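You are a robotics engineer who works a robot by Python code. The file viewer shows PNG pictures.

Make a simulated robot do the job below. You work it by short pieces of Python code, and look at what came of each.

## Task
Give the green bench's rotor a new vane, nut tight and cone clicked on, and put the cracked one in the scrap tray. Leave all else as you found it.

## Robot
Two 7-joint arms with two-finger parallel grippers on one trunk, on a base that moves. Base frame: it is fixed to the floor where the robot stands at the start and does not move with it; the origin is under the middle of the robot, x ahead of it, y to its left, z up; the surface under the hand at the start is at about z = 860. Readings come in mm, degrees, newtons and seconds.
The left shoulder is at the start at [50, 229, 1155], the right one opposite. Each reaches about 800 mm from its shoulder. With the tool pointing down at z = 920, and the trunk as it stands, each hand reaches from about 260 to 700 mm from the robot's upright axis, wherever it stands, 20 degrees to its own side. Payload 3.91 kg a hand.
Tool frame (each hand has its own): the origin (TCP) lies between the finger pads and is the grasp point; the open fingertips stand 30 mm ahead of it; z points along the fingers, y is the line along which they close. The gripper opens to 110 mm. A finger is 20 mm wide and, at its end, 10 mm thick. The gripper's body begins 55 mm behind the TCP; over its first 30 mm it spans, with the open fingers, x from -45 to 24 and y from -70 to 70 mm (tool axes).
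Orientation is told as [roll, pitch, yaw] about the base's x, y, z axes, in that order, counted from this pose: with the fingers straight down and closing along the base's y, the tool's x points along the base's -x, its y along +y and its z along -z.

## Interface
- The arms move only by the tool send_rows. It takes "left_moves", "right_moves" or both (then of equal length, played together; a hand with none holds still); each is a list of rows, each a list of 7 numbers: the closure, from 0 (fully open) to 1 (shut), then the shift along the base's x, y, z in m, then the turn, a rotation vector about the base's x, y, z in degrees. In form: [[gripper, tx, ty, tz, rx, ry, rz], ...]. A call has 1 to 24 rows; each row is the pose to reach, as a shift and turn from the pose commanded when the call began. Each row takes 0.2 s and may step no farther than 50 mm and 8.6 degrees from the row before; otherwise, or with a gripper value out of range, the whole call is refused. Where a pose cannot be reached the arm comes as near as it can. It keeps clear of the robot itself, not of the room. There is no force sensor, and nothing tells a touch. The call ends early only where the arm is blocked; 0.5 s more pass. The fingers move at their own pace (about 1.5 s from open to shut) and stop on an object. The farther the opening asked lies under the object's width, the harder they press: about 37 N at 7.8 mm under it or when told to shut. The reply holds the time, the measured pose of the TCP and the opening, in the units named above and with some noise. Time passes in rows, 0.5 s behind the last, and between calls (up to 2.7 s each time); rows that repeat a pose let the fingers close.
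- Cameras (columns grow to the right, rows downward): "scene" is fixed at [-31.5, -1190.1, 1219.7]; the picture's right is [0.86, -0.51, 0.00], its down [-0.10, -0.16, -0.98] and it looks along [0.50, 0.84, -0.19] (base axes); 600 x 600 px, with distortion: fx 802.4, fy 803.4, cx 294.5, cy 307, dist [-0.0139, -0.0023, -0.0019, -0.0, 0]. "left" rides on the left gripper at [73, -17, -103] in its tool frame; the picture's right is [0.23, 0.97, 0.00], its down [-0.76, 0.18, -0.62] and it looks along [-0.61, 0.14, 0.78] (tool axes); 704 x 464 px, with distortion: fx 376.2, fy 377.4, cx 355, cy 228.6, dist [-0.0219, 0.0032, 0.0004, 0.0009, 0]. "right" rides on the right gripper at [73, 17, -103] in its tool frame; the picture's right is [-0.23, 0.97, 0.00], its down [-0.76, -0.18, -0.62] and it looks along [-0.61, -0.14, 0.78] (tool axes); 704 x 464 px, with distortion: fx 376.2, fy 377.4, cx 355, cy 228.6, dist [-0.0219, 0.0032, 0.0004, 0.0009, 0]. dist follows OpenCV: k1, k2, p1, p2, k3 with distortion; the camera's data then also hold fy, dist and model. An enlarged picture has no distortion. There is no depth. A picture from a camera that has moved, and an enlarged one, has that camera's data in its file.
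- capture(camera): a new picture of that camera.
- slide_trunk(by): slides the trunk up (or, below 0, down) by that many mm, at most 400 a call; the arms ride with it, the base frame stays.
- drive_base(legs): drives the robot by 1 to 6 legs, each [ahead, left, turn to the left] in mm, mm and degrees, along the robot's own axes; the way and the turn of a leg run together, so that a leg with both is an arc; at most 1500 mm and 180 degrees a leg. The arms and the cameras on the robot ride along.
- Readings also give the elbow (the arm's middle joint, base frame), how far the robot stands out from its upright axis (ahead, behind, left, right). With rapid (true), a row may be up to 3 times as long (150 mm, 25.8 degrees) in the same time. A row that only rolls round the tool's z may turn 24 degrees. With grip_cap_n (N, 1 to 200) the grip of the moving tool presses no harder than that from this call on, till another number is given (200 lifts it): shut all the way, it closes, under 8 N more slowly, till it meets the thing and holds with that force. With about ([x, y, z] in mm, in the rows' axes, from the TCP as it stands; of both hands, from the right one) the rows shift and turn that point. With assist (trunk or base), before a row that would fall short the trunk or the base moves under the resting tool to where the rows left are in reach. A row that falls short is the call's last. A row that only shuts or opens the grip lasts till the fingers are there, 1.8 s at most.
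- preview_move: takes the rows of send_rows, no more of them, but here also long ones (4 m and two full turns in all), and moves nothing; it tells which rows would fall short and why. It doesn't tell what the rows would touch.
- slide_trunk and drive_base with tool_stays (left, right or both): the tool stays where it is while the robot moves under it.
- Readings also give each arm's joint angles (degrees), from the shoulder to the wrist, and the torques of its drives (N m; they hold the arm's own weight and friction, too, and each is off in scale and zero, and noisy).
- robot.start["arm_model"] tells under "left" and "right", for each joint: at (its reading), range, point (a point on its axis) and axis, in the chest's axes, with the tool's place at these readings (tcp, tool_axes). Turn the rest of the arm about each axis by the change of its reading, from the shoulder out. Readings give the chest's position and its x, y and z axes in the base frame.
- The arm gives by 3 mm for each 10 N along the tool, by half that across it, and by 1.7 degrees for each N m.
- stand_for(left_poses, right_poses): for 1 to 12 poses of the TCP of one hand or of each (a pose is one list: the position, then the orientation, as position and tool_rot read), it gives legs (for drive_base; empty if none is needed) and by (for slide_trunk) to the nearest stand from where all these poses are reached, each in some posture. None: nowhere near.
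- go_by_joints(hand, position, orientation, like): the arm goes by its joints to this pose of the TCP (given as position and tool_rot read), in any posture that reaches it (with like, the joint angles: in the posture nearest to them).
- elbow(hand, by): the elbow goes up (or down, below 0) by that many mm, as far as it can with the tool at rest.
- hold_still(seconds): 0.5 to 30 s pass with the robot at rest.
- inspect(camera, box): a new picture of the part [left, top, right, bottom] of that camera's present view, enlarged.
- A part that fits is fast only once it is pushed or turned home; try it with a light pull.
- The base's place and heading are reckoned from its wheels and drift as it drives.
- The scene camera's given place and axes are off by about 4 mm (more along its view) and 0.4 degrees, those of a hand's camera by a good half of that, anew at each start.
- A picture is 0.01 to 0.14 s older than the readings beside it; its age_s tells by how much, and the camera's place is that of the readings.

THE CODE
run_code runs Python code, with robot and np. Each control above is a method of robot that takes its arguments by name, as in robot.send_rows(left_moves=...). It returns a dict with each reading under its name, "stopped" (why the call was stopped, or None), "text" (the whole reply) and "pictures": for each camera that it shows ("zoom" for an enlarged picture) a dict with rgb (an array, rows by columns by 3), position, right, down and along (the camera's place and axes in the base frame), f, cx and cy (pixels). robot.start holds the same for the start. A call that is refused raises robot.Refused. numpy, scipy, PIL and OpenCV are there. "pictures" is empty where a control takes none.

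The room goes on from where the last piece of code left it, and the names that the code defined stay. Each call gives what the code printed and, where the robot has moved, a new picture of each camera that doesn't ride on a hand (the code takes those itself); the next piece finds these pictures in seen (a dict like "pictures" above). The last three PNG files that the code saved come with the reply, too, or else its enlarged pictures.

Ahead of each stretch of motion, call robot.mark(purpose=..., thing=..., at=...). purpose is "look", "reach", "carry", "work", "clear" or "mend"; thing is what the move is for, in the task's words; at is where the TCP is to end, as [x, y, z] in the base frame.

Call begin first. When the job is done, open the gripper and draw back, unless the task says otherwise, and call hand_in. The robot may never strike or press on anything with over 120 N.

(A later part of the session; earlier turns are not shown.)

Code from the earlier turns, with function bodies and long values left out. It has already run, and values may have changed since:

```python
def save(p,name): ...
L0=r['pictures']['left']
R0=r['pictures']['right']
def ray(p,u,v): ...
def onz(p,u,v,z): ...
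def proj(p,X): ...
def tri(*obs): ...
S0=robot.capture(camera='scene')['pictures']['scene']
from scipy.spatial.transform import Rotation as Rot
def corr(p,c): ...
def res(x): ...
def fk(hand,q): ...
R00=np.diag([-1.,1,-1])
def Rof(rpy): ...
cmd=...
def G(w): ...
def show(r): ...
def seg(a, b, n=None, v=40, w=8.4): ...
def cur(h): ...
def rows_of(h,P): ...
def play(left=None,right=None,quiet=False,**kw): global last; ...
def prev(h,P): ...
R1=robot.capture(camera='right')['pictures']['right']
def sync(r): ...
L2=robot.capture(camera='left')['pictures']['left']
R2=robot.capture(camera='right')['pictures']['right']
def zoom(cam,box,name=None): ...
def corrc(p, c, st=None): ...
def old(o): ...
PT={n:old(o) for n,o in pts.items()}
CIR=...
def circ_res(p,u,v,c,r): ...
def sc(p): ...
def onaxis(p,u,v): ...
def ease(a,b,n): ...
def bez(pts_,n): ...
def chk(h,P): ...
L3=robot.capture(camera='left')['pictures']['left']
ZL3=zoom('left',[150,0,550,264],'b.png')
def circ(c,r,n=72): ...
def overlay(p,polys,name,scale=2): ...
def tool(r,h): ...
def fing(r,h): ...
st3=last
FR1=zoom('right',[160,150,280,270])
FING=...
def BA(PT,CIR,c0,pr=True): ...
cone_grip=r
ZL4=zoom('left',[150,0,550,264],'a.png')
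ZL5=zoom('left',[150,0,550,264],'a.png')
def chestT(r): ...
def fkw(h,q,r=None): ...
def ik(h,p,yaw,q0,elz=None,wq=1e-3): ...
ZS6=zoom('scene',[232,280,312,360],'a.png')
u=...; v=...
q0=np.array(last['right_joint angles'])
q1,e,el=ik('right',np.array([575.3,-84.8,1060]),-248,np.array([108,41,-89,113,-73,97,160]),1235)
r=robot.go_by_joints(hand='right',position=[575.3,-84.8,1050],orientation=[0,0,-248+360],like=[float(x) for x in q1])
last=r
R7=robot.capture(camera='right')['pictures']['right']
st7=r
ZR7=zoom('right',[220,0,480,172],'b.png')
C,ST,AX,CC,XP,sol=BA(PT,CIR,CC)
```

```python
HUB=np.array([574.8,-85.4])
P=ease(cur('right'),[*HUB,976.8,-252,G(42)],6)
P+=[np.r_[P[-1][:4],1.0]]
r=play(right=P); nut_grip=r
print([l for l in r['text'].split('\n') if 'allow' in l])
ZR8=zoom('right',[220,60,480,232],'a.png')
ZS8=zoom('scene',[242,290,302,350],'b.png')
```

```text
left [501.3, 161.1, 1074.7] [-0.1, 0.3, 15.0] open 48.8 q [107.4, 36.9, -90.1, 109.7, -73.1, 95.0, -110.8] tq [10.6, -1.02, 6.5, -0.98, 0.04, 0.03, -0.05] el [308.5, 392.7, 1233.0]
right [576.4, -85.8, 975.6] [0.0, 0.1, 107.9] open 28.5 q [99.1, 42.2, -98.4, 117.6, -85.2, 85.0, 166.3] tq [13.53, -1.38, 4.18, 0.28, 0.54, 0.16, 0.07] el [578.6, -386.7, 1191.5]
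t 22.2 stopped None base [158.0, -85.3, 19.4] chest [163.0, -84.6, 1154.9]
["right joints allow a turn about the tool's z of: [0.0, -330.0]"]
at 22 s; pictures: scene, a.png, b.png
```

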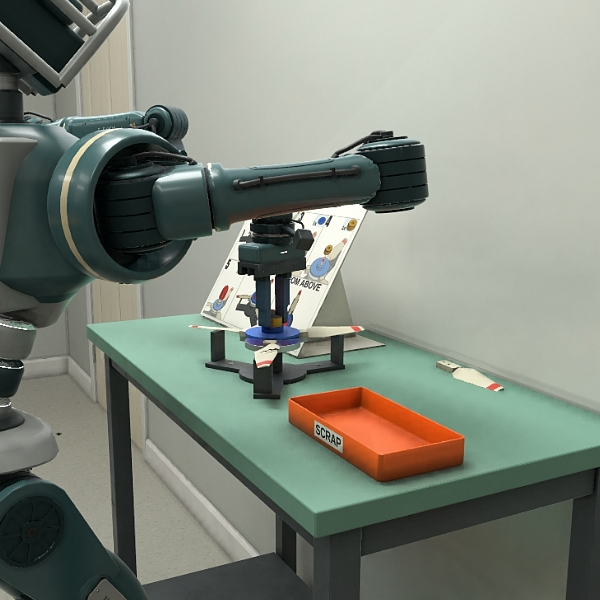

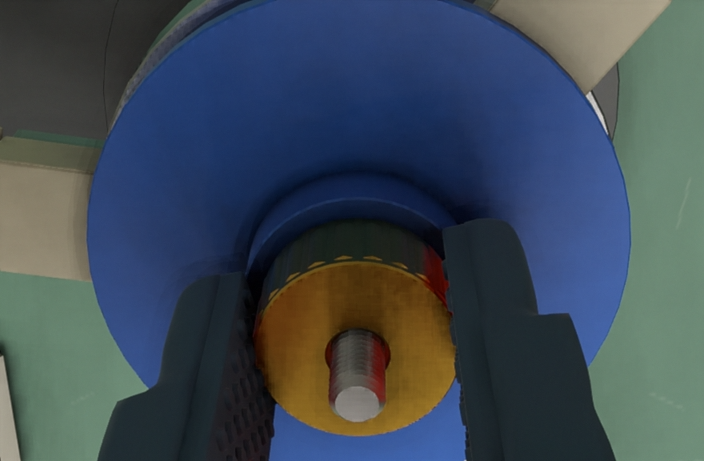

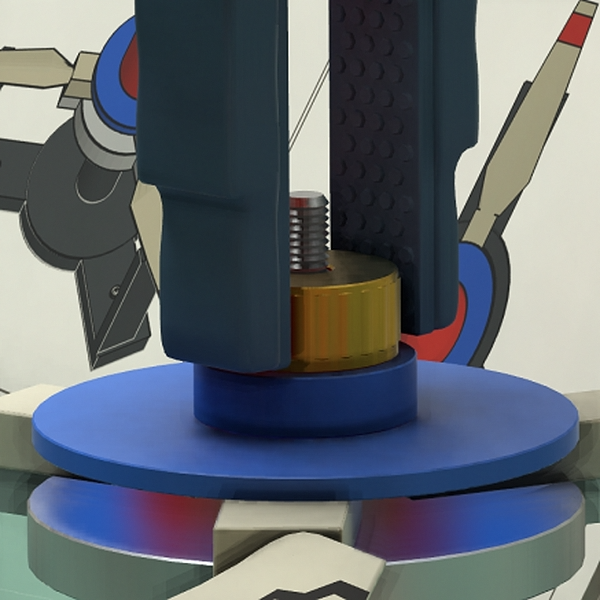

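```python
def intool(r,h,X): p,R=tool(r,h);return R.T@(np.array(X)-p)
for CR in (C['R'],np.array([2.25,-2.31,-5.65,-0.14,0.01,-0.16])):
    p=corrc(ZR8,CR)
    X=onz(p,357,404,970);print('stud',X.round(1),intool(last,'right',X).round(1))
    X=onz(p,356,349,957.6);print('nut',X.round(1),intool(last,'right',X).round(1))
    print('fingers',[intool(last,'right',onz(p,u,v,last['right_position'][2]-29.7)).round(1) for u,v in((245,271),(443,228))])
    print('R7 stud',onz(corrc(ZR7,CR),362,333,970).round(1))
```

```text
stud [574.5 -86.  970. ] [-0.4  1.9  5.6]
nut [574.8 -86.8 957.6] [ 0.5  1.8 18. ]
fingers [array([ 10.3, -13.1,  29.7]), array([10.7, 17.1, 29.7])]
R7 stud [574.4 -85.5 970. ]
stud [574. -86. 970.] [-0.5  2.3  5.6]
nut [574.4 -86.9 957.6] [ 0.4  2.3 18. ]
fingers [array([ 10.4, -12.7,  29.7]), array([10.7, 17.8, 29.7])]
R7 stud [574.  -85.8 970. ]
at 22 s; pictures: none, as the robot has not moved
```

```python
CR0=np.array([2.25,-2.31,-5.65,-0.14,0.01,-0.16]);CL0=np.array([-0.91,-2.7,2.9,-0.36,0.13,-0.02])
def fing_t(r,h,p,c,uvs,zt=29.7):
    P_,R_=tool(r,h);q=corrc(p,c);out=[]
    for u,v in uvs:
        o,d=ray(q,u,v);o=R_.T@(o-P_);d=R_.T@d;out.append((o+d*(zt-o[2])/d[2]).round(1))
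    return out
print('left open110',fing_t(robot.start,'left',L0,CL0,[(206,114),(497,175.5)]))
print('left 79',fing_t(st3,'left',ZL3,CL0,[(178,215),(543,294)]))
print('left cone',fing_t(cone_grip,'left',ZL4,CL0,[(252,231),(478,280)]))
print('right open',fing_t(st7,'right',R7,CR0,[(217,182),(492,123)]))
A=zoom('right',[290,130,410,210],'a.png')
B=zoom('scene',[232,230,322,320],'b.png')
overlay(sc(B),fing(last,'right'),'b.png',1)
```

```text
left open110 [array([ 11.1, -57.9,  29.7]), array([11.5, 55.4, 29.7])]
left 79 [array([  9.7, -40.7,  29.7]), array([ 9.6, 40.6, 29.7])]
left cone [array([ 12.6, -25.8,  29.7]), array([12.6, 24.1, 29.7])]
right open [array([  9.2, -55. ,  29.7]), array([ 9.9, 57.6, 29.7])]
at 22 s; pictures: a.png, b.png
```

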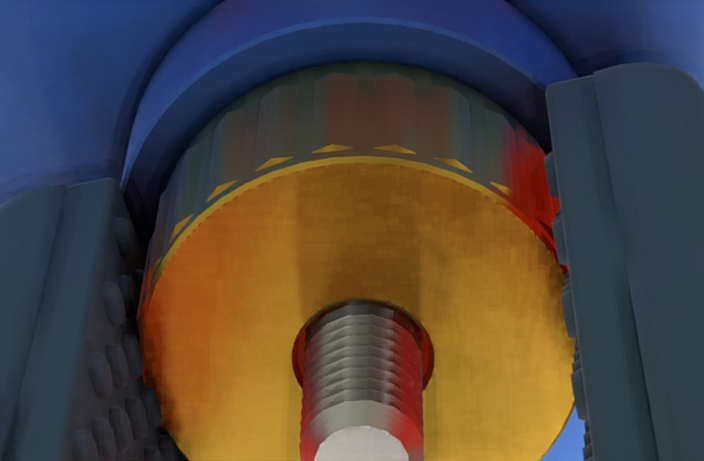

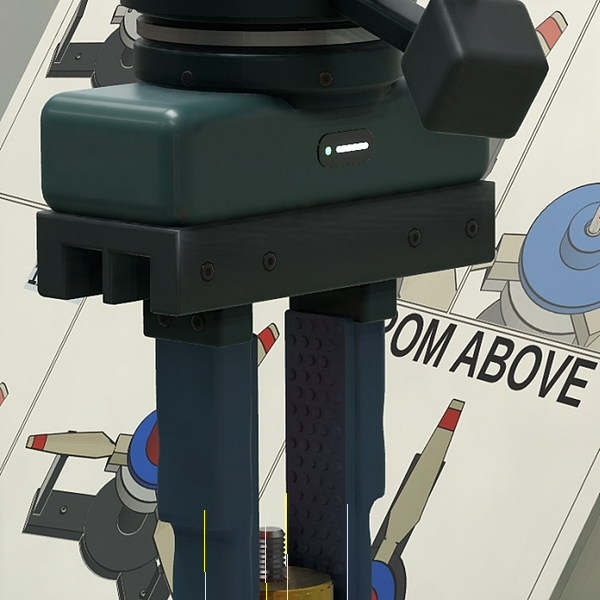

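```python
def camt(r,h,p):
    P_,R_=tool(r,h);return (R_.T@(p['position']-P_)).round(2),(R_.T@p['along']).round(4),(R_.T@p['right']).round(4)
for n,r_,h,p in(('R0',robot.start,'right',R0),('FR1',st3,'right',FR1),('R7',st7,'right',R7),('ZR8',nut_grip,'right',ZR8),('L0',robot.start,'left',L0),('L3',st3,'left',L3),('ZL4',cone_grip,'left',ZL4)): print(n,*camt(r_,h,p))
for i in range(3):
    r=robot.capture(camera='right');print(r.get('right_position'),r.get('right_tool_rot'),r['pictures']['right']['position'],r['pictures']['right']['along'])
print(list(r))
```

```text
R0 [  73.4   16.6 -101.4] [-0.6069 -0.142   0.7819] [-2.274e-01  9.738e-01  3.000e-04]
FR1 [  71.54   16.51 -100.95] [-0.6068 -0.1452  0.7815] [-0.2287  0.9736  0.0033]
R7 [  72.36   16.9  -102.39] [-0.6061 -0.1405  0.7829] [-2.260e-01  9.742e-01 -1.000e-04]
ZR8 [  73.41   18.61 -102.97] [-0.6072 -0.1422  0.7817] [-0.2268  0.9739  0.001 ]
L0 [  74.23  -17.07 -104.4 ] [-0.607   0.1419  0.7818] [ 2.275e-01  9.738e-01 -1.000e-04]
L3 [  71.87  -15.19 -103.15] [-0.6079  0.1405  0.7814] [0.2271 0.9739 0.0016]
ZL4 [  74.13  -16.23 -102.11] [-0.6066  0.1433  0.782 ] [ 2.290e-01  9.734e-01 -8.000e-04]
None None [ 581.2 -161.2 1078.7] [-0.0509  0.6202 -0.7828]
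None None [ 581.2 -161.2 1078.7] [-0.0509  0.6202 -0.7828]
None None [ 581.2 -161.2 1078.7] [-0.0509  0.6202 -0.7828]
['stopped', 'text', 'taken', 'pictures']
at 22 s; pictures: none, as the robot has not moved
```

```python
print(R2['position'],R2['along'],FR1['position'],FR1['along'])
Lp=robot.capture(camera='left');print(Lp['text'],Lp['taken']);Lp=Lp['pictures']['left']
print(camt(last,'left',Lp),Lp['position'])
print(camt(cone_grip,'left',ZL4),ZL4['position'],ZL5['position'])
TC={'right':np.array([73,17,-103.]),'left':np.array([73,-17,-103.])}
def nomB(h):
    s=1 if h=='right' else -1
    B=np.c_[[-0.2274*s,0.9738,0],[-0.7615,-0.1778*s,-0.6234],[-0.6069,-0.1417*s,0.7820]]
    U,_,Vt=np.linalg.svd(B);return U@Vt
def toolfromcam(p,h):
    B=np.c_[p['right'],p['down'],p['along']];U,_,Vt=np.linalg.svd(B);B=U@Vt
    R=B@nomB(h).T;return np.array(p['position'])-R@TC[h],R
def rpy(R): return Rot.from_matrix(R@R00.T).as_euler('xyz',degrees=True).round(2)
for n,h,p in(('R0','right',R0),('R1','right',R1),('R2','right',R2),('FR1','right',FR1),('R7','right',R7),('ZR8','right',ZR8),('L0','left',L0),('L2','left',L2),('L3','left',L3),('ZL4','left',ZL4),('ZL5','left',ZL5),('Lp','left',Lp)):
    a,R=toolfromcam(p,h);print(n,a.round(1),rpy(R))
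```

```text
[ 688.6 -271.7 1283.5] [-0.5911 -0.1958 -0.7825] [ 688.6 -271.7 1283.9] [-0.5907 -0.1958 -0.7828]
taken 
(array([  74.42,  -17.03, -102.98]), array([-0.6062,  0.144 ,  0.7822]), array([ 2.301e-01,  9.731e-01, -9.000e-04])) [ 434.3  125.7 1178.1]
(array([  74.13,  -16.23, -102.11]), array([-0.6066,  0.1433,  0.782 ]), array([ 2.290e-01,  9.734e-01, -8.000e-04])) [ 509.6 -119.1 1072.8] [ 510.3 -119.4 1090.9]
R0 [ 389.3 -282.8 1181.8] [-0.02  0.   -0.  ]
R1 [ 359.  -350.2 1181. ] [-6.0000e-02 -2.0000e-02 -1.6822e+02]
R2 [ 617.5 -295.3 1180.4] [-1.0000e-01  7.0000e-02 -1.4839e+02]
FR1 [ 617.6 -295.3 1180.8] [-9.0000e-02  1.0000e-01 -1.4838e+02]
R7 [ 574.9  -84.4 1048.8] [-1.8000e-01 -2.0000e-02  1.1218e+02]
ZR8 [575.  -86.6 975.6] [-6.0000e-02  9.0000e-02  1.0793e+02]
L0 [ 407.2   82.3 1162.7] [ 0.01 -0.01  0.11]
L2 [ 519.5  130.  1162.3] [1.000e-02 2.000e-02 1.956e+01]
L3 [ 575.4  -84.1 1044.8] [-0.38 -0.16 14.98]
ZL4 [575.3 -83.9 969.5] [-0.06  0.21 15.09]
ZL5 [576.  -84.3 987.6] [-0.11  0.23 15.05]
Lp [ 499.8  160.9 1074.7] [-0.06  0.33 15.16]
at 22 s; pictures: none, as the robot has not moved
```

```python
def state(h,p,r): 
    a,R=toolfromcam(p,h);return {'p':a,'R':R,'w':r[h+'_opening']}
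def tool(r,h): return r['p'],r['R']
sL3=state('left',L3,st3);sR3=state('right',FR1,st3);sR8=state('right',ZR8,nut_grip);sL4=state('left',ZL4,cone_grip)
for s_ in(sL3,sL4): s_['left_opening']=s_['w']
for s_ in(sR3,sR8): s_['right_opening']=s_['w']
FING=[(c,p,sL3 if h=='left' else sR3,h,sx,sy,u,v) for c,p,r_,h,sx,sy,u,v in FING]
FING+=[('R',A,sR8,'right',1,-1,113,177),('R',A,sR8,'right',1,1,546,84),('L',ZL4,sL4,'left',1,-1,252,231),('L',ZL4,sL4,'left',1,1,478,280),('S',ZS8,sR8,'right',1,1,291,368)]
PT['stud']+=[('R',2,ZR8,357,404)]
CIR['disc']+=[('R',2,ZR8,u,v) for u,v in((87,226),(631,230),(160,57),(560,62))]+[('L',2,ZL4,u,v) for u,v in((167,255),(360,74),(548,252))]
C,ST,AX,CC,XP,sol=BA(PT,CIR,CC)
print('stud in tool',intool(sR8,'right',XP['stud']).round(2))
```

```text
{'S': [-1.62, 0.56, 1.79, -0.12, -0.22, -0.09], 'L': [0.64, -0.25, 2.89, 0.18, -0.13, -0.13], 'R': [1.44, -1.56, -3.32, 0.08, 0.04, -0.25]} st [0.86 1.58 0.18] axis [574.8 -85. ] fg [ 9.91  1.   29.81] {'disc': [933.4, 43.9], 'conebase': [934.2, 23.7], 'conemid': [969.0, 24.4], 'nuttop': [957.5, 14.8]}
{'s1': [536.8, -8.8, 868.5], 'cL': [422.3, 452.3, 855.5], 'cR': [374.3, -542.5, 855.4], 'ta': [476.1, -222.0, 919.8], 'tb': [489.5, -230.3, 922.6], 'lt': [491.7, 63.7, 923.8], 'red1': [484.7, -202.6, 920.8], 'red2': [503.2, -214.2, 925.6], 'foot1': [490.3, -177.8, 866.2], 'foot2': [500.5, 17.5, 864.5], 's2': [529.7, -156.2, 870.3], 's3': [658.9, -91.0, 870.0], 'ro1': [533.8, -129.2, 927.4], 'ro2': [551.5, -140.4, 929.8], 'stud': [574.7, -84.9, 969.2]}
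rms 1.1121941461814855 5.492445827973453 [ 2.5  1.2  2.3 -0.6  1.1  2.3  1.3  2.  -0.  -0.7  0.1 -2.   0.8 -0.1
  0.  -0.1  2.5 -0.5  1.6 -1.3 -1.1 -1.7 -0.3  1.3  0.1  0.9  0.3 -1.4
  0.7 -0.5  0.8  0.4  0.9  0.4  0.1 -0.4]
stud in tool [-1.8  -0.16  6.35]
at 22 s; pictures: none, as the robot has not moved
```

```python
robot.mark(purpose='work',thing='nut (unscrew)',at=[*HUB,977])
c=cur('right');P=[c+[0,0,0,a,0] for a in(3,8,15,24,34,44)]
r=play(right=P)
ZR9=zoom('right',[220,60,480,232],'a.png')
ZS9=zoom('scene',[242,290,302,350],'b.png')
print(toolfromcam(ZR9,'right')[0])
```

```text
left [501.5, 161.2, 1074.7] [-0.1, 0.3, 15.0] open 48.8 q [107.5, 36.9, -90.1, 109.7, -73.0, 95.1, -110.8] tq [10.45, -0.79, 6.33, -0.95, 0.0, 0.0, -0.05] el [307.9, 390.6, 1235.2]
right [576.4, -85.2, 975.8] [-0.1, 0.0, 151.6] open 28.4 q [98.4, 42.2, -97.5, 117.5, -85.5, 85.5, 122.7] tq [13.57, -0.74, 5.13, 0.69, 0.86, 0.25, 0.04] el [576.8, -385.6, 1187.4]
t 23.8 stopped None base [158.0, -85.3, 19.4] chest [163.2, -83.3, 1154.3]
[577.06941315 -85.65189321 974.3253371 ]
at 24 s; pictures: scene, a.png, b.png
```

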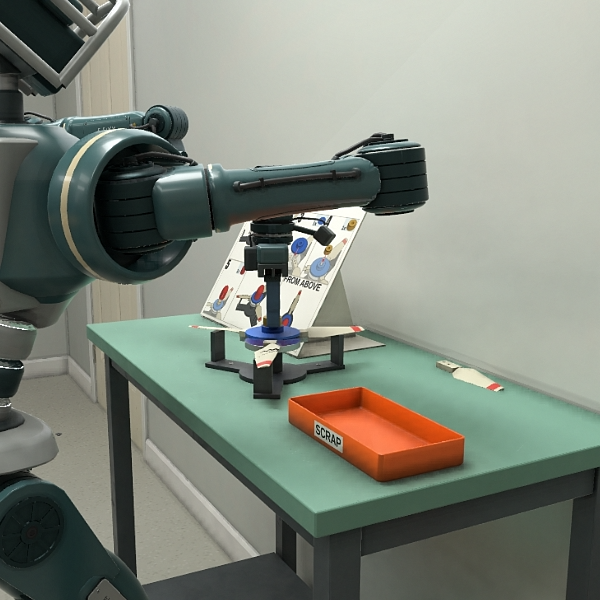

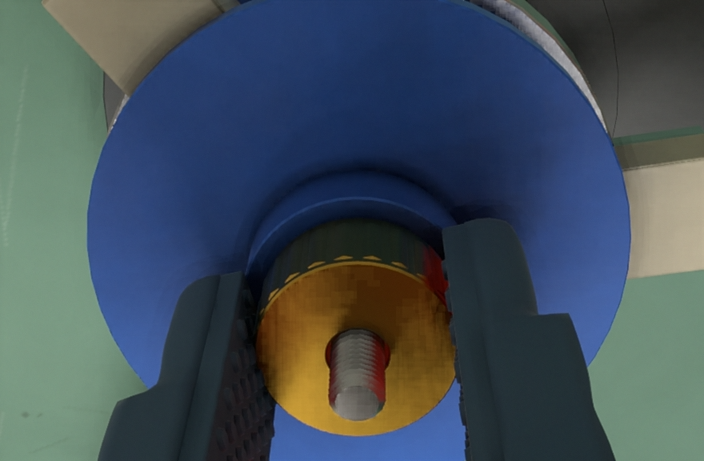

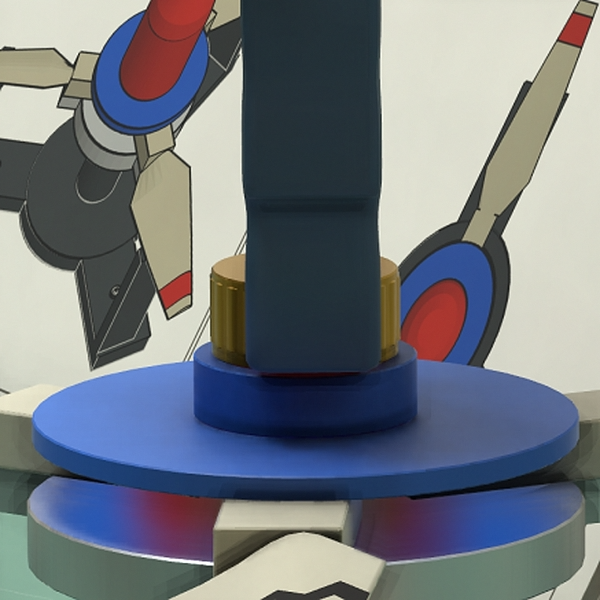

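```python
c=cur('right');P=[c+[0,0,0,a,0] for a in np.r_[np.arange(1,13)*22.5,284]]
r=play(right=P)
ZR10=zoom('right',[220,60,480,232],'a.png')
ZS10=zoom('scene',[242,290,302,350],'b.png')
print(toolfromcam(ZR10,'right')[0])
```

```text
left [501.0, 161.2, 1075.3] [0.0, 0.3, 15.0] open 48.8 q [107.3, 36.9, -90.2, 109.8, -73.2, 94.9, -110.8] tq [10.59, -0.57, 6.34, -1.16, 0.02, 0.05, -0.05] el [312.4, 391.9, 1237.3]
right [575.0, -85.8, 976.8] [0.1, 0.0, 76.0] open 28.4 q [93.1, 42.6, -91.5, 117.6, -87.7, 89.4, -161.5] tq [13.36, 0.41, 4.62, 0.1, -0.13, -0.12, 0.0] el [578.7, -383.4, 1168.4]
t 26.7 stopped None base [158.0, -85.3, 19.4] chest [162.4, -84.0, 1156.7]
[574.58537102 -85.78132651 975.97339656]
at 27 s; pictures: scene, a.png, b.png
```

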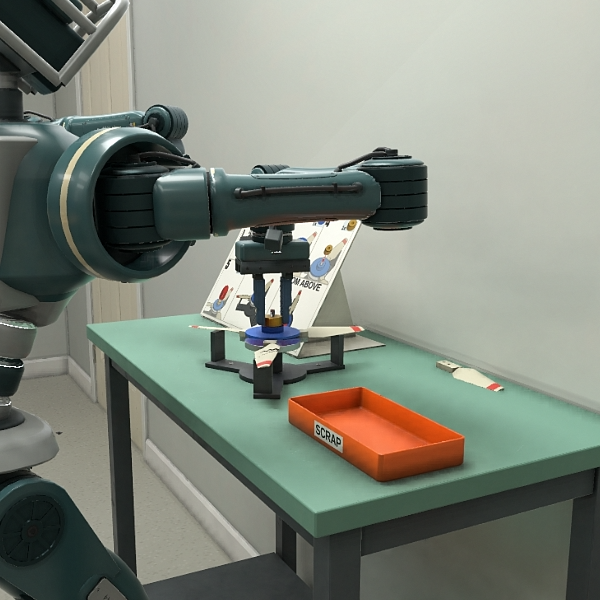

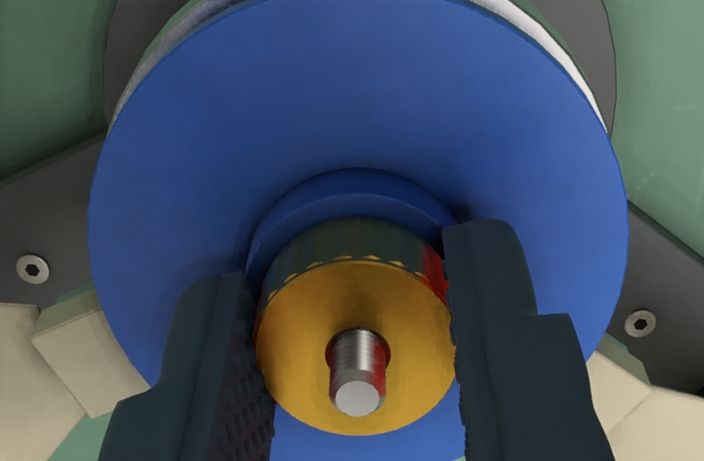

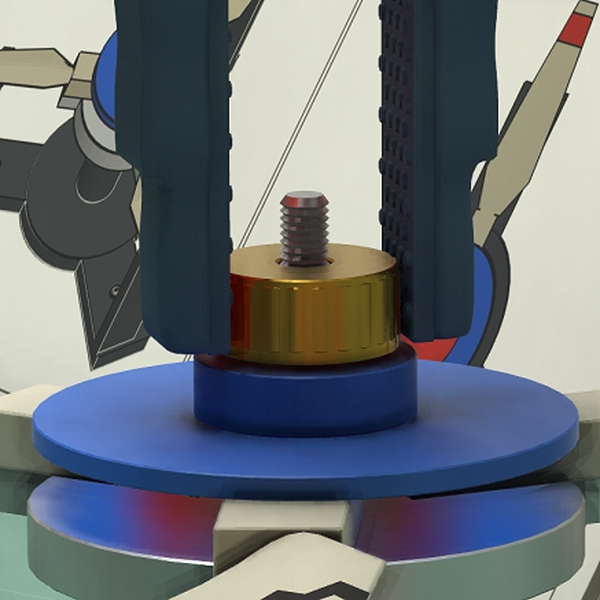

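```python
c=cur('right');r=play(right=[c+[0,0,3,0,0]])
ZS11=zoom('scene',[242,290,302,350],'b.png')
```

```text
left [501.3, 161.3, 1075.1] [-0.1, 0.3, 15.0] open 48.8 q [107.4, 36.9, -90.2, 109.8, -73.2, 94.9, -110.8] tq [10.99, -1.09, 6.7, -1.07, 0.06, 0.08, -0.06] el [312.4, 391.9, 1237.3]
right [575.0, -85.8, 976.8] [0.1, 0.0, 76.0] open 28.4 q [93.1, 42.6, -91.5, 117.7, -87.6, 89.5, -161.5] tq [17.95, 0.46, 6.21, 0.13, 0.02, 0.31, 0.18] el [578.7, -383.4, 1168.4]
t 27.2 stopped None base [158.0, -85.3, 19.4] chest [162.8, -83.9, 1156.5]
at 27 s; pictures: scene, b.png
```

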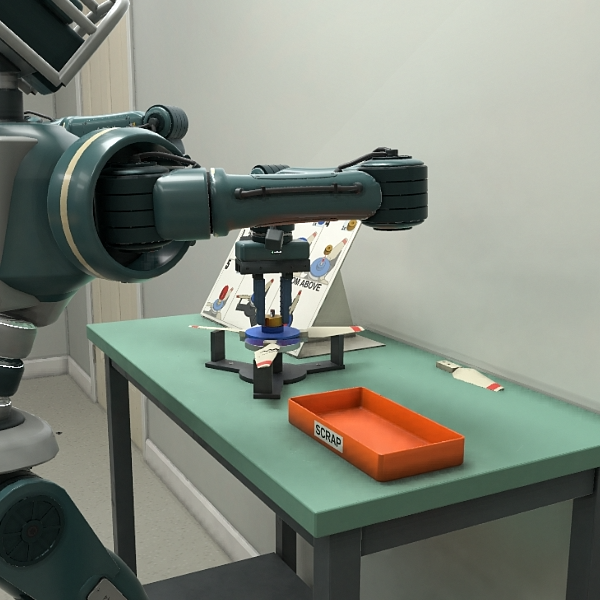

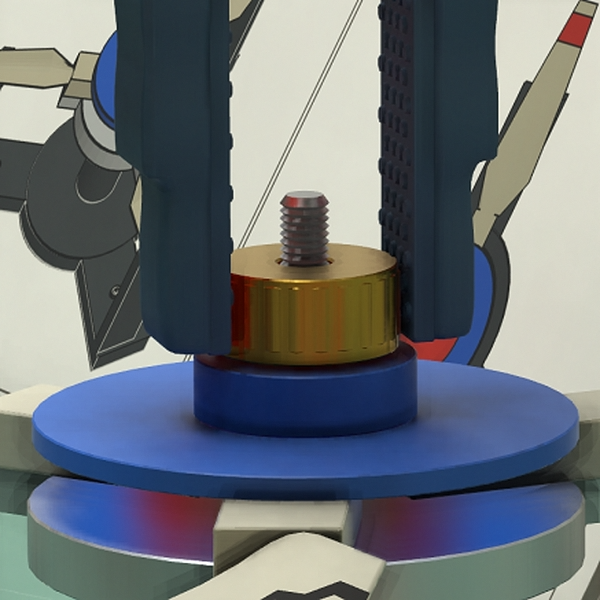

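```python
YA,YB=-252.,76.
def rollrows(c,yaw,step=23.5):
    n=int(np.ceil(abs(yaw-c[3])/step));return [np.r_[c[:3],c[3]+(yaw-c[3])*(i+1)/n,c[4]] for i in range(n)]
def stroke(zg,y0,y1,dz,w=40,**kw):
    c=cur('right');s=np.sign(y0-c[3])
    P=[np.r_[c[:4],G(w)],np.r_[HUB,zg,c[3]+8*s,G(w)]]
    P+=rollrows(P[-1],y0);P+=[np.r_[P[-1][:4],1.]]
    r=play(right=P,quiet=True,**kw);print('grip',r['right_position'],r['right_opening'],r['right_joint torques'])
    if r['stopped']: return r
    P=[np.r_[HUB,zg+dz,y0-8*s,1.]];P+=rollrows(P[-1],y1)
    r=play(right=P,quiet=True);print('end',r['right_position'],r['right_tool_rot'],r['right_opening'],r['right_joint torques'],r['right_joint angles'],r['time_s'])
    return r
robot.mark(purpose='work',thing='nut (unscrew)',at=[*HUB,980])
r=stroke(977.8,YA,YB,3.0)
ZS12=zoom('scene',[242,290,302,350],'b.png')
```

```text
grip [575.6, -86.3, 977.0] 28.5 [14.29, -0.46, 4.53, -0.13, -0.33, -0.13, 0.07]
end [575.5, -85.5, 980.7] [0.2, 0.0, 76.0] 28.5 [15.19, -0.59, 5.21, 0.12, -0.16, -0.02, 0.06] [93.0, 42.6, -90.6, 117.5, -87.1, 90.3, -161.5] 35.2
at 35 s; pictures: scene, b.png
```

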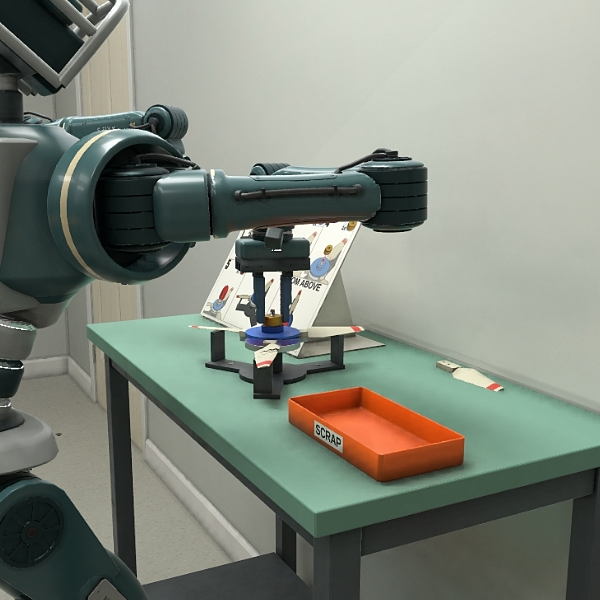

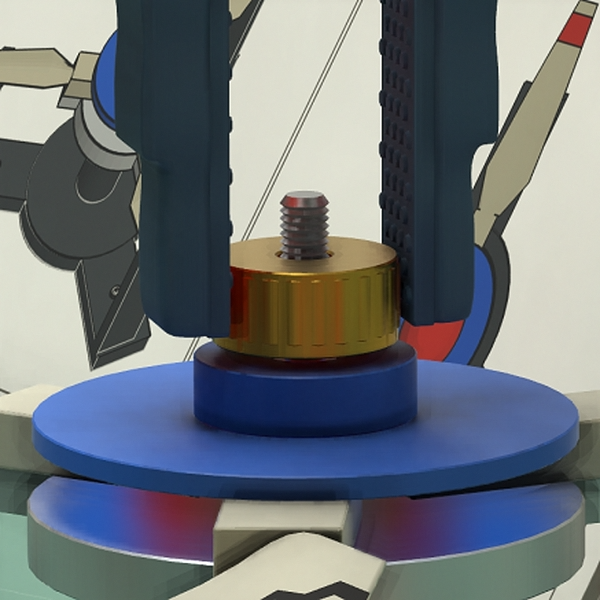

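```python
c=cur('right');r=play(right=[c+[0,0,3,0,0]])
ZS13=zoom('scene',[242,290,302,350],'b.png')
```

```text
left [501.0, 161.4, 1075.2] [-0.1, 0.3, 15.0] open 48.8 q [107.5, 36.9, -90.0, 109.7, -73.0, 95.1, -110.8] tq [10.58, -0.97, 6.47, -1.07, 0.03, 0.02, -0.05] el [308.4, 391.8, 1230.0]
right [575.5, -85.5, 980.8] [0.3, 0.0, 76.0] open 28.5 q [93.0, 42.6, -90.6, 117.5, -87.1, 90.3, -161.6] tq [18.6, 1.42, 5.89, -0.62, -0.23, 0.58, 0.06] el [581.9, -384.8, 1168.5]
t 35.6 stopped None base [158.0, -85.3, 19.4] chest [162.8, -83.7, 1153.5]
at 36 s; pictures: scene, b.png
```

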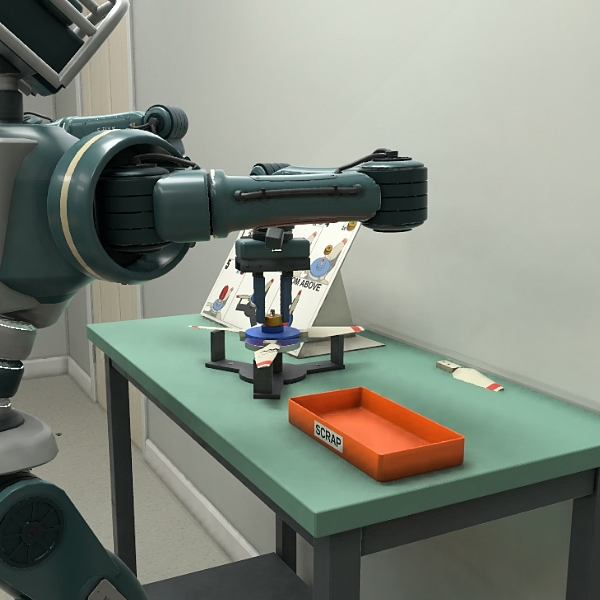

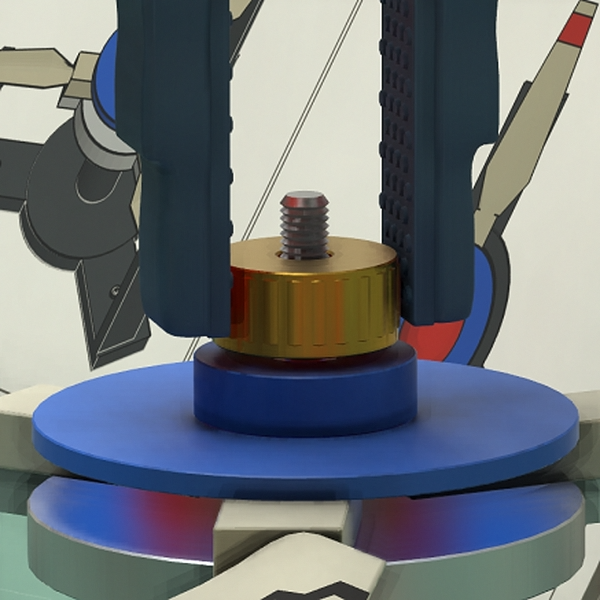

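```python
def stroke(zg,y0,y1,dz,dz_end,w=40,**kw):
    c=cur('right');s=np.sign(y0-c[3])
    P=[np.r_[c[:4],G(w)],np.r_[HUB,zg,c[3]+8*s,G(w)]]
    P+=rollrows(P[-1],y0);P+=[np.r_[P[-1][:4],1.]]
    r=play(right=P,quiet=True,**kw);print('grip',r['right_position'],r['right_opening'],r['right_joint torques'])
    if r['stopped']: return r
    P=[np.r_[HUB,zg+dz,y0-8*s,1.]];P+=rollrows(P[-1],y1+8*s,24-1e-3);P+=[np.r_[HUB,zg+dz_end,y1,1.]]
    r=play(right=P,quiet=True);print('end',r['right_position'],r['right_tool_rot'],r['right_opening'],r['right_joint torques'],r['right_joint angles'],r['time_s'])
    return r
r=stroke(978.3,YA,YB,0.6,4.5)
ZS14=zoom('scene',[242,290,302,350],'b.png')
```

```text
grip [575.7, -84.3, 979.1] 28.8 [13.82, -0.17, 4.15, 0.51, 0.34, 0.45, 0.05]
end [574.3, -83.2, 978.7] [-0.1, 0.0, 76.0] 28.8 [15.61, 0.69, 5.66, 0.75, 0.48, 0.79, 0.01] [93.3, 42.5, -90.9, 117.7, -87.4, 90.0, -161.3] 43.8
at 44 s; pictures: scene, b.png
```

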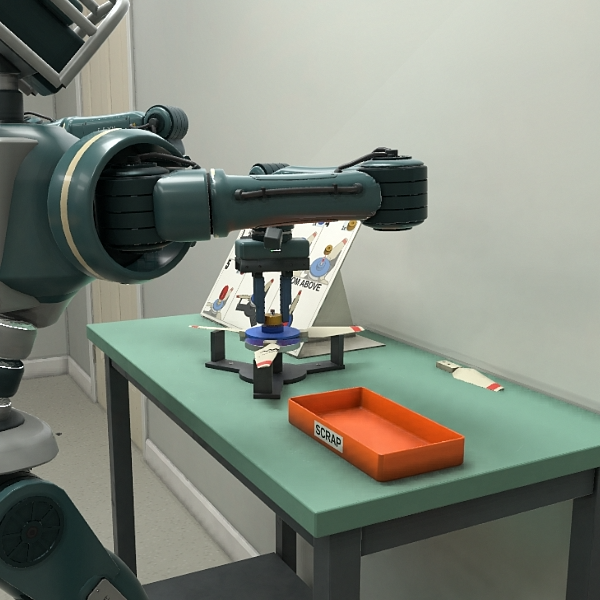

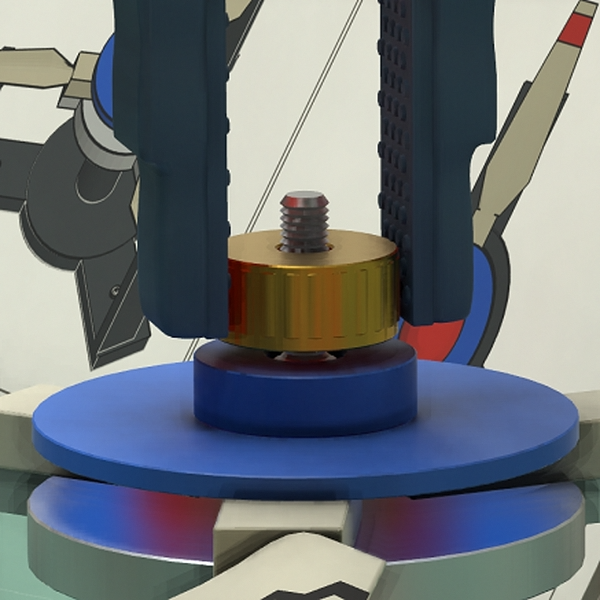

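```python
def nut_h(p):
    im=p['rgb'].astype(float);col=im[:,335:350].mean(1)
    br=(col[:,0]>col[:,2]*1.45+8)&(col[:,1]>col[:,2]*1.25+4)&(col[:,1]>col[:,0]*0.55)
    idx=[i for i in range(40,380) if br[i:i+12].all()]
    return idx[0] if idx else None
print([nut_h(p) for p in(ZS10,ZS12,ZS14)])
KS=np.linalg.norm(np.r_[AX,950]-sc(ZS14)['position'])/ZS14['f']/0.98;print(KS)
nst=3;hprev=nut_h(ZS14)
for i in range(2):
    r=stroke(975.9+1.14*nst,YA,YB,0.6,4.5);nst+=1
    ZSn=zoom('scene',[242,290,302,350],'b.png');h=nut_h(ZSn);print(nst,h,'rise',(hprev-h)*KS)
    d=(hprev-h)*KS;hprev=h
    if r['stopped'] or d>2 or d<0.6: break
```

```text
[245, 238, 231]
0.16337947408318312
grip [574.4, -86.5, 979.6] 28.9 [13.91, -0.78, 4.27, 0.51, 0.23, 0.08, 0.05]
end [574.7, -85.0, 983.3] [-0.2, 0.1, 76.3] 28.8 [15.07, 0.48, 4.88, 0.26, -0.03, -0.02, 0.05] [94.3, 42.4, -91.1, 117.7, -86.5, 90.3, -161.4] 51.7
4 209 rise 3.5943484298300286
at 52 s; pictures: scene, b.png
```

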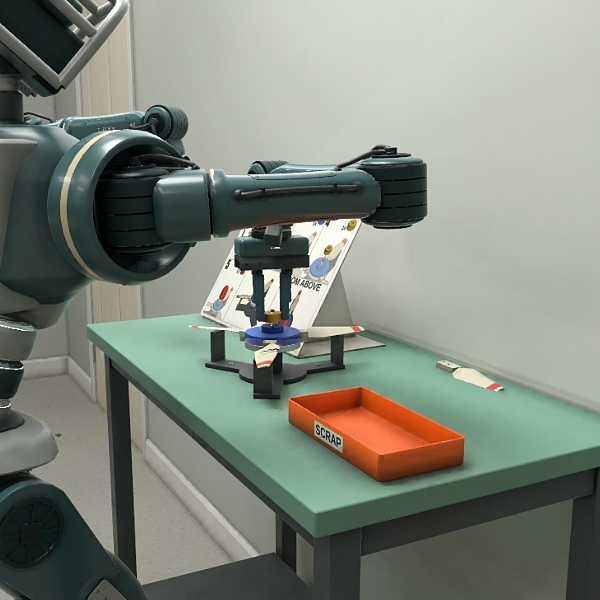

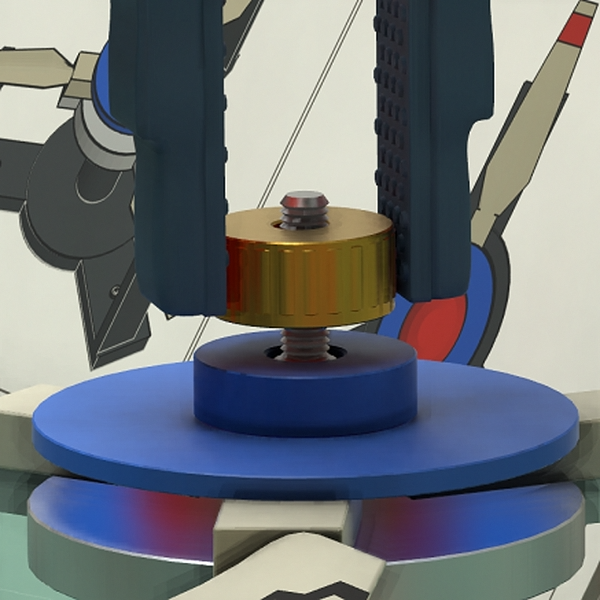

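```python
ZRnut=zoom('right',[220,60,480,232])
NUT=np.array([668,-195,887.8,10.])
c=cur('right')
P=[c+[0,0,8,0,0],c+[0,0,22,-3,0]]
P+=bez([P[-1],[*HUB,1045,62,1],[*NUT[:2],1045,18,1],[*NUT[:2],898,10,1]],11)
P+=[np.r_[NUT[:2],891,10,1],np.r_[NUT,1]]
chk('right',P);prev('right',P)
robot.mark(purpose='carry',thing='nut',at=list(NUT[:3]))
r=play(right=P)
ZR15=zoom('right',[220,60,480,232],'a.png')
u,v=proj(sc(S0),np.r_[NUT[:2],865])[0];ZS15=zoom('scene',[u-30,v-30,u+30,v+30],'b.png')
```

```text
15 rows, max step 29.6 9.3
every row is in reach
Traceback (most recent call last):
  File "code42", line 10, in <module>
    r=play(right=P)
  File "code9", line 26, in play
    r=robot.send_rows(**a,**kw); last=r
Refused: row 7 steps farther than a row can; nothing moved
at 52 s; pictures: scene, 099_zoom.png
```

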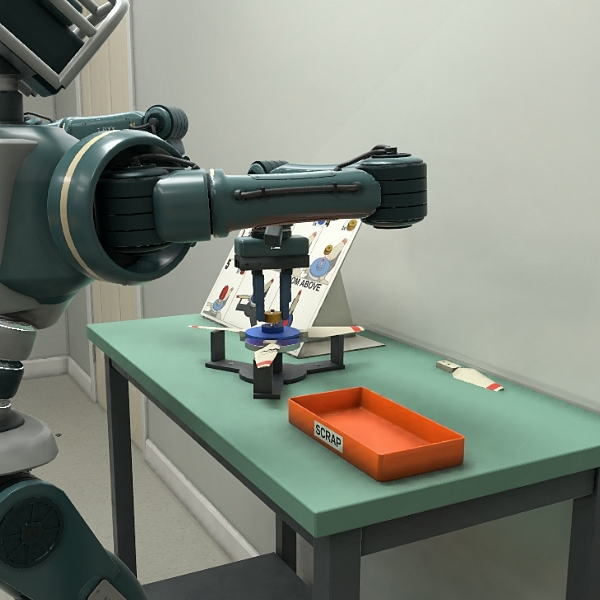

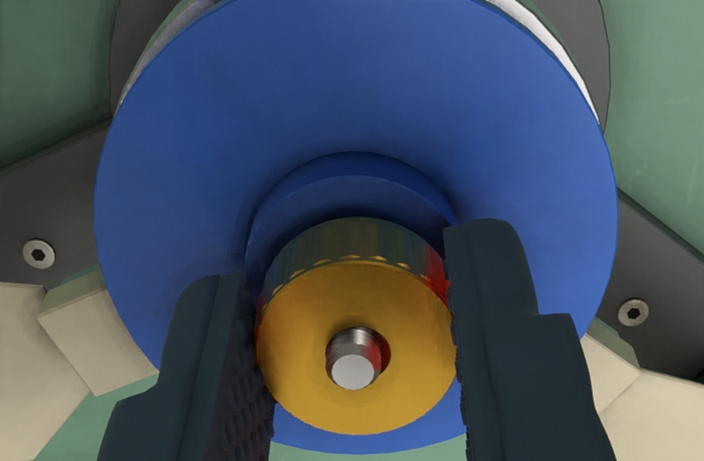

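```python
def chk(h,P):
    Q=np.array([cur(h)]+list(P));d=np.diff(Q,axis=0)
    print(len(P),'rows, max step',np.linalg.norm(d[:,:3],axis=1).max().round(1),np.abs(d[:,3]).max().round(1))
HUB=np.array([575.4,-85.5])
c=cur('right')
P=[np.r_[HUB,992,76,1],np.r_[HUB,1006,73,1]]
P+=bez([P[-1],[*HUB,1045,55,1],[*NUT[:2],1045,25,1],[*NUT[:2],898,10,1]],11)
P+=[np.r_[NUT[:2],891,10,1],np.r_[NUT,1]]
chk('right',P)
r=play(right=P)
ZR15=zoom('right',[220,60,480,232],'a.png')
u,v=proj(sc(S0),np.r_[NUT[:2],865])[0];ZS15=zoom('scene',[u-30,v-30,u+30,v+30],'b.png')
```

```text
15 rows, max step 29.6 8.1
left [500.6, 161.2, 1075.3] [-0.1, 0.2, 15.0] open 48.8 q [107.7, 36.9, -89.9, 109.6, -72.8, 95.3, -110.9] tq [10.07, -0.47, 6.49, -0.97, -0.03, 0.02, -0.03] el [310.2, 395.0, 1230.8]
right [668.8, -195.0, 892.1] [-0.1, -0.1, 10.1] open 28.8 q [86.4, 58.0, -98.5, 105.9, -95.1, 79.4, -122.1] tq [10.54, 0.04, 3.44, 0.65, -0.48, -0.75, 0.21] el [543.3, -460.9, 1137.5]
t 55.1 stopped None base [158.0, -85.3, 19.4] chest [161.7, -84.7, 1152.9]
at 55 s; pictures: scene, a.png, b.png
```

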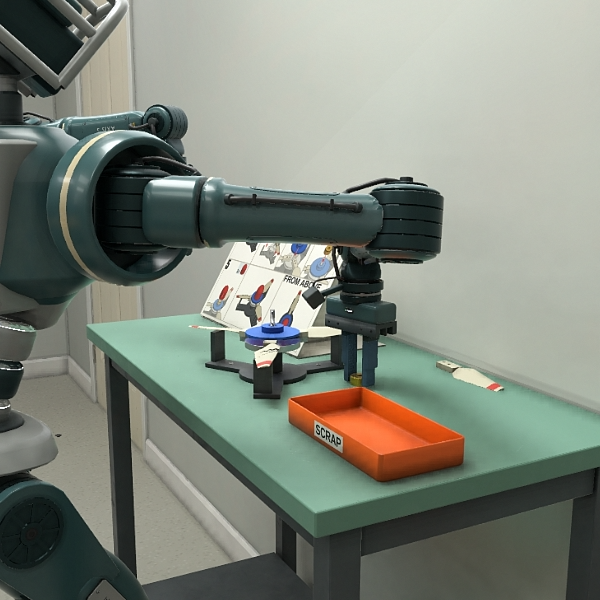

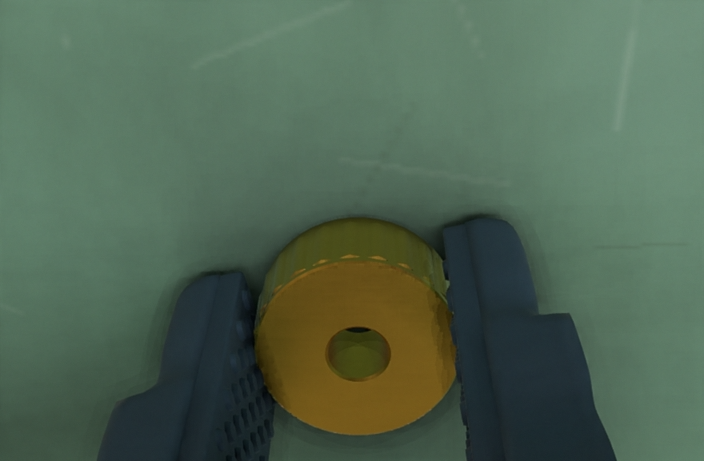

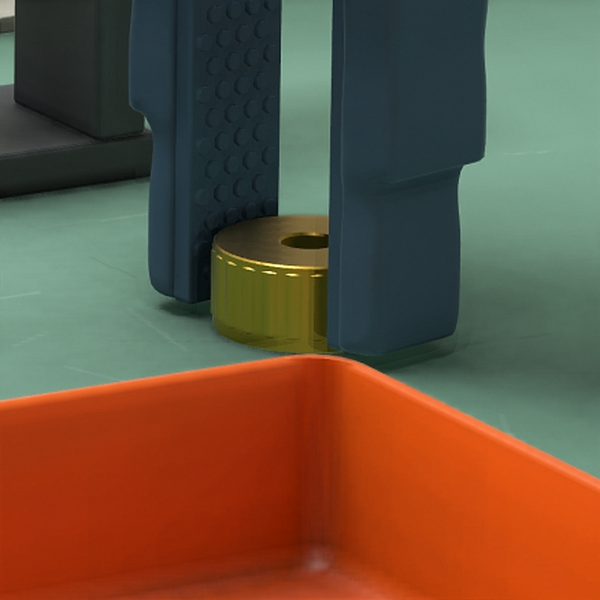

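```python
TZ=859.3
robot.mark(purpose='clear',thing='nut',at=[*NUT[:2],930])
c=cur('right')
P=[np.r_[c[:4],G(46)],np.r_[NUT[:2],905,10,G(48)]]
play(right=P,quiet=True)
ZRn2=zoom('right',[220,60,480,232],'c.png')
robot.mark(purpose='reach',thing='blue disc',at=[*HUB,966])
P=bez([cur('right'),[*NUT[:2],1040,5,G(50)],[*HUB,1065,-35,G(50)],[*HUB,995,-40,G(50)]],10)
P+=[np.r_[HUB,980,-40,G(50)],np.r_[HUB,969,-40,G(50)],np.r_[HUB,966,-40,G(50)]]
chk('right',P);print(np.array(P).round())
P+=[np.r_[P[-1][:4],1]]
r=play(right=P)
ZR16=zoom('right',[190,20,520,238],'a.png')
ZS16=zoom('scene',[242,290,302,350],'b.png')
```

```text
13 rows, max step 32.8 8.4
[[ 6.670e+02 -1.940e+02  9.290e+02  9.000e+00  1.000e+00]
 [ 6.630e+02 -1.890e+02  9.580e+02  6.000e+00  1.000e+00]
 [ 6.530e+02 -1.780e+02  9.870e+02  1.000e+00  1.000e+00]
 [ 6.390e+02 -1.610e+02  1.011e+03 -7.000e+00  1.000e+00]
 [ 6.220e+02 -1.400e+02  1.027e+03 -1.500e+01  1.000e+00]
 [ 6.040e+02 -1.200e+02  1.033e+03 -2.300e+01  1.000e+00]
 [ 5.900e+02 -1.030e+02  1.030e+03 -3.100e+01  1.000e+00]
 [ 5.810e+02 -9.200e+01  1.020e+03 -3.600e+01  1.000e+00]
 [ 5.760e+02 -8.700e+01  1.007e+03 -3.900e+01  1.000e+00]
 [ 5.750e+02 -8.600e+01  9.950e+02 -4.000e+01  1.000e+00]
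 [ 5.750e+02 -8.600e+01  9.800e+02 -4.000e+01  1.000e+00]
 [ 5.750e+02 -8.600e+01  9.690e+02 -4.000e+01  1.000e+00]
 [ 5.750e+02 -8.600e+01  9.660e+02 -4.000e+01  1.000e+00]]
left [501.1, 161.5, 1075.1] [-0.1, 0.3, 15.0] open 48.8 q [107.7, 36.9, -89.9, 109.5, -72.7, 95.4, -110.9] tq [10.49, -0.84, 6.15, -0.86, -0.01, 0.02, -0.04] el [311.3, 391.2, 1227.4]
right [577.1, -85.2, 964.8] [0.3, 0.0, -40.0] open 34.7 q [95.3, 42.8, -95.3, 117.8, -87.7, 86.4, -45.7] tq [13.91, -0.23, 4.17, 0.34, 0.3, 0.54, 0.11] el [578.9, -386.9, 1176.3]
t 60.2 stopped None base [158.0, -85.2, 19.4] chest [163.0, -83.5, 1152.5]
at 60 s; pictures: scene, c.png, a.png, b.png
```

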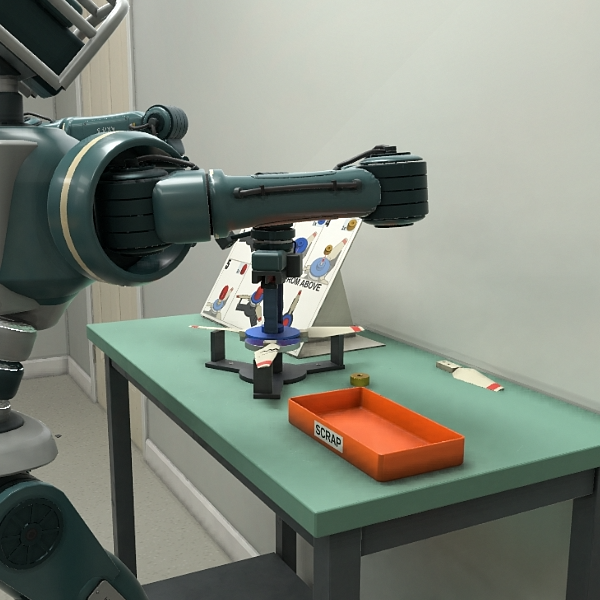

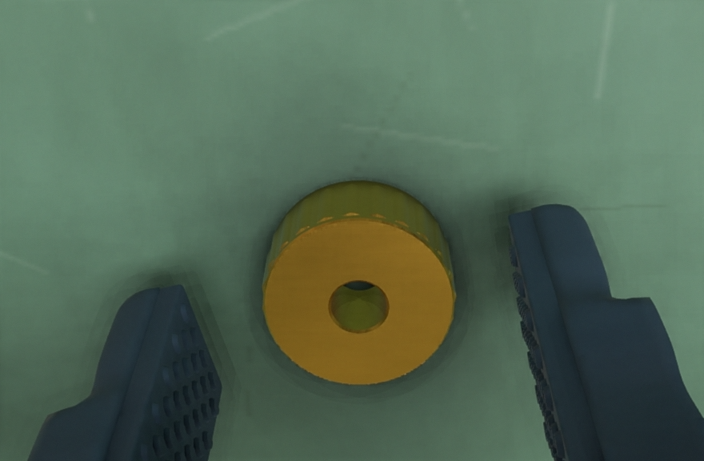

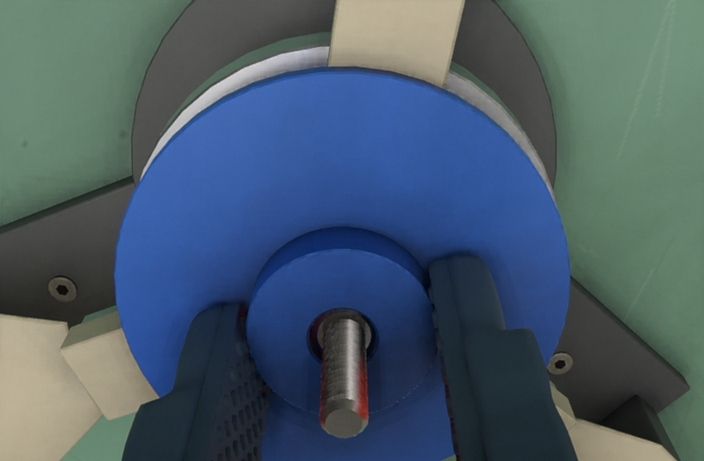

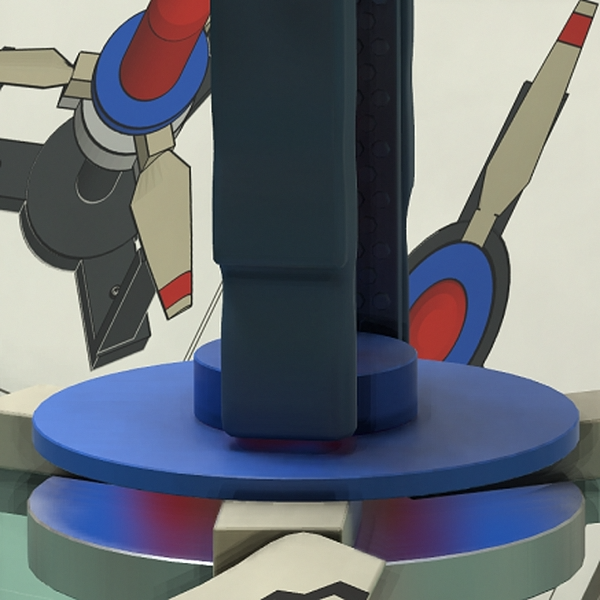

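```python
DISC=np.array([695,-300,894.6,-80.])
P=[np.r_[HUB,z,-40,1] for z in(970,979,993,1010)]
P+=bez([P[-1],[*HUB,1055,-45,1],[*DISC[:2],1055,-75,1],[*DISC[:2],908,-80,1]],12)
P+=[np.r_[DISC[:2],899,-80,1],np.r_[DISC,1]]
chk('right',P);prev('right',P)
np.set_printoptions(suppress=True,linewidth=200);print(np.array(P).round())
robot.mark(purpose='carry',thing='blue disc',at=list(DISC[:3]))
r=play(right=P)
ZR17=zoom('right',[190,20,520,238],'a.png')
ZS17=zoom('scene',[237,295,307,365],'b.png')
u,v=proj(sc(S0),np.r_[DISC[:2],865])[0];ZS17b=zoom('scene',[u-45,v-45,u+45,v+45],'c.png')
```

```text
18 rows, max step 40.3 5.5
every row is in reach
[[ 575.  -86.  970.  -40.    1.]
 [ 575.  -86.  979.  -40.    1.]
 [ 575.  -86.  993.  -40.    1.]
 [ 575.  -86. 1010.  -40.    1.]
 [ 576.  -87. 1016.  -41.    1.]
 [ 580.  -94. 1024.  -43.    1.]
 [ 588. -107. 1031.  -46.    1.]
 [ 600. -130. 1035.  -50.    1.]
 [ 616. -159. 1036.  -54.    1.]
 [ 635. -193. 1031.  -60.    1.]
 [ 654. -226. 1019.  -66.    1.]
 [ 670. -256. 1002.  -70.    1.]
 [ 683. -278.  979.  -74.    1.]
 [ 690. -292.  954.  -77.    1.]
 [ 694. -298.  929.  -79.    1.]
 [ 695. -300.  908.  -80.    1.]
 [ 695. -300.  899.  -80.    1.]
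 [ 695. -300.  895.  -80.    1.]]
left [500.9, 161.4, 1075.2] [-0.1, 0.2, 15.0] open 48.8 q [107.6, 36.9, -90.0, 109.6, -72.9, 95.2, -110.8] tq [10.58, -0.68, 6.32, -1.18, -0.02, 0.03, -0.06] el [311.7, 392.8, 1232.4]
right [695.5, -300.2, 896.3] [-0.1, -0.1, -79.7] open 34.7 q [88.9, 71.2, -101.1, 101.9, -93.0, 78.4, -49.6] tq [10.94, 0.88, 4.19, 0.68, -0.09, 0.05, 0.12] el [494.6, -513.9, 1151.3]
t 64.2 stopped None base [158.0, -85.3, 19.4] chest [161.6, -83.0, 1154.1]
at 64 s; pictures: scene, a.png, b.png, c.png
```

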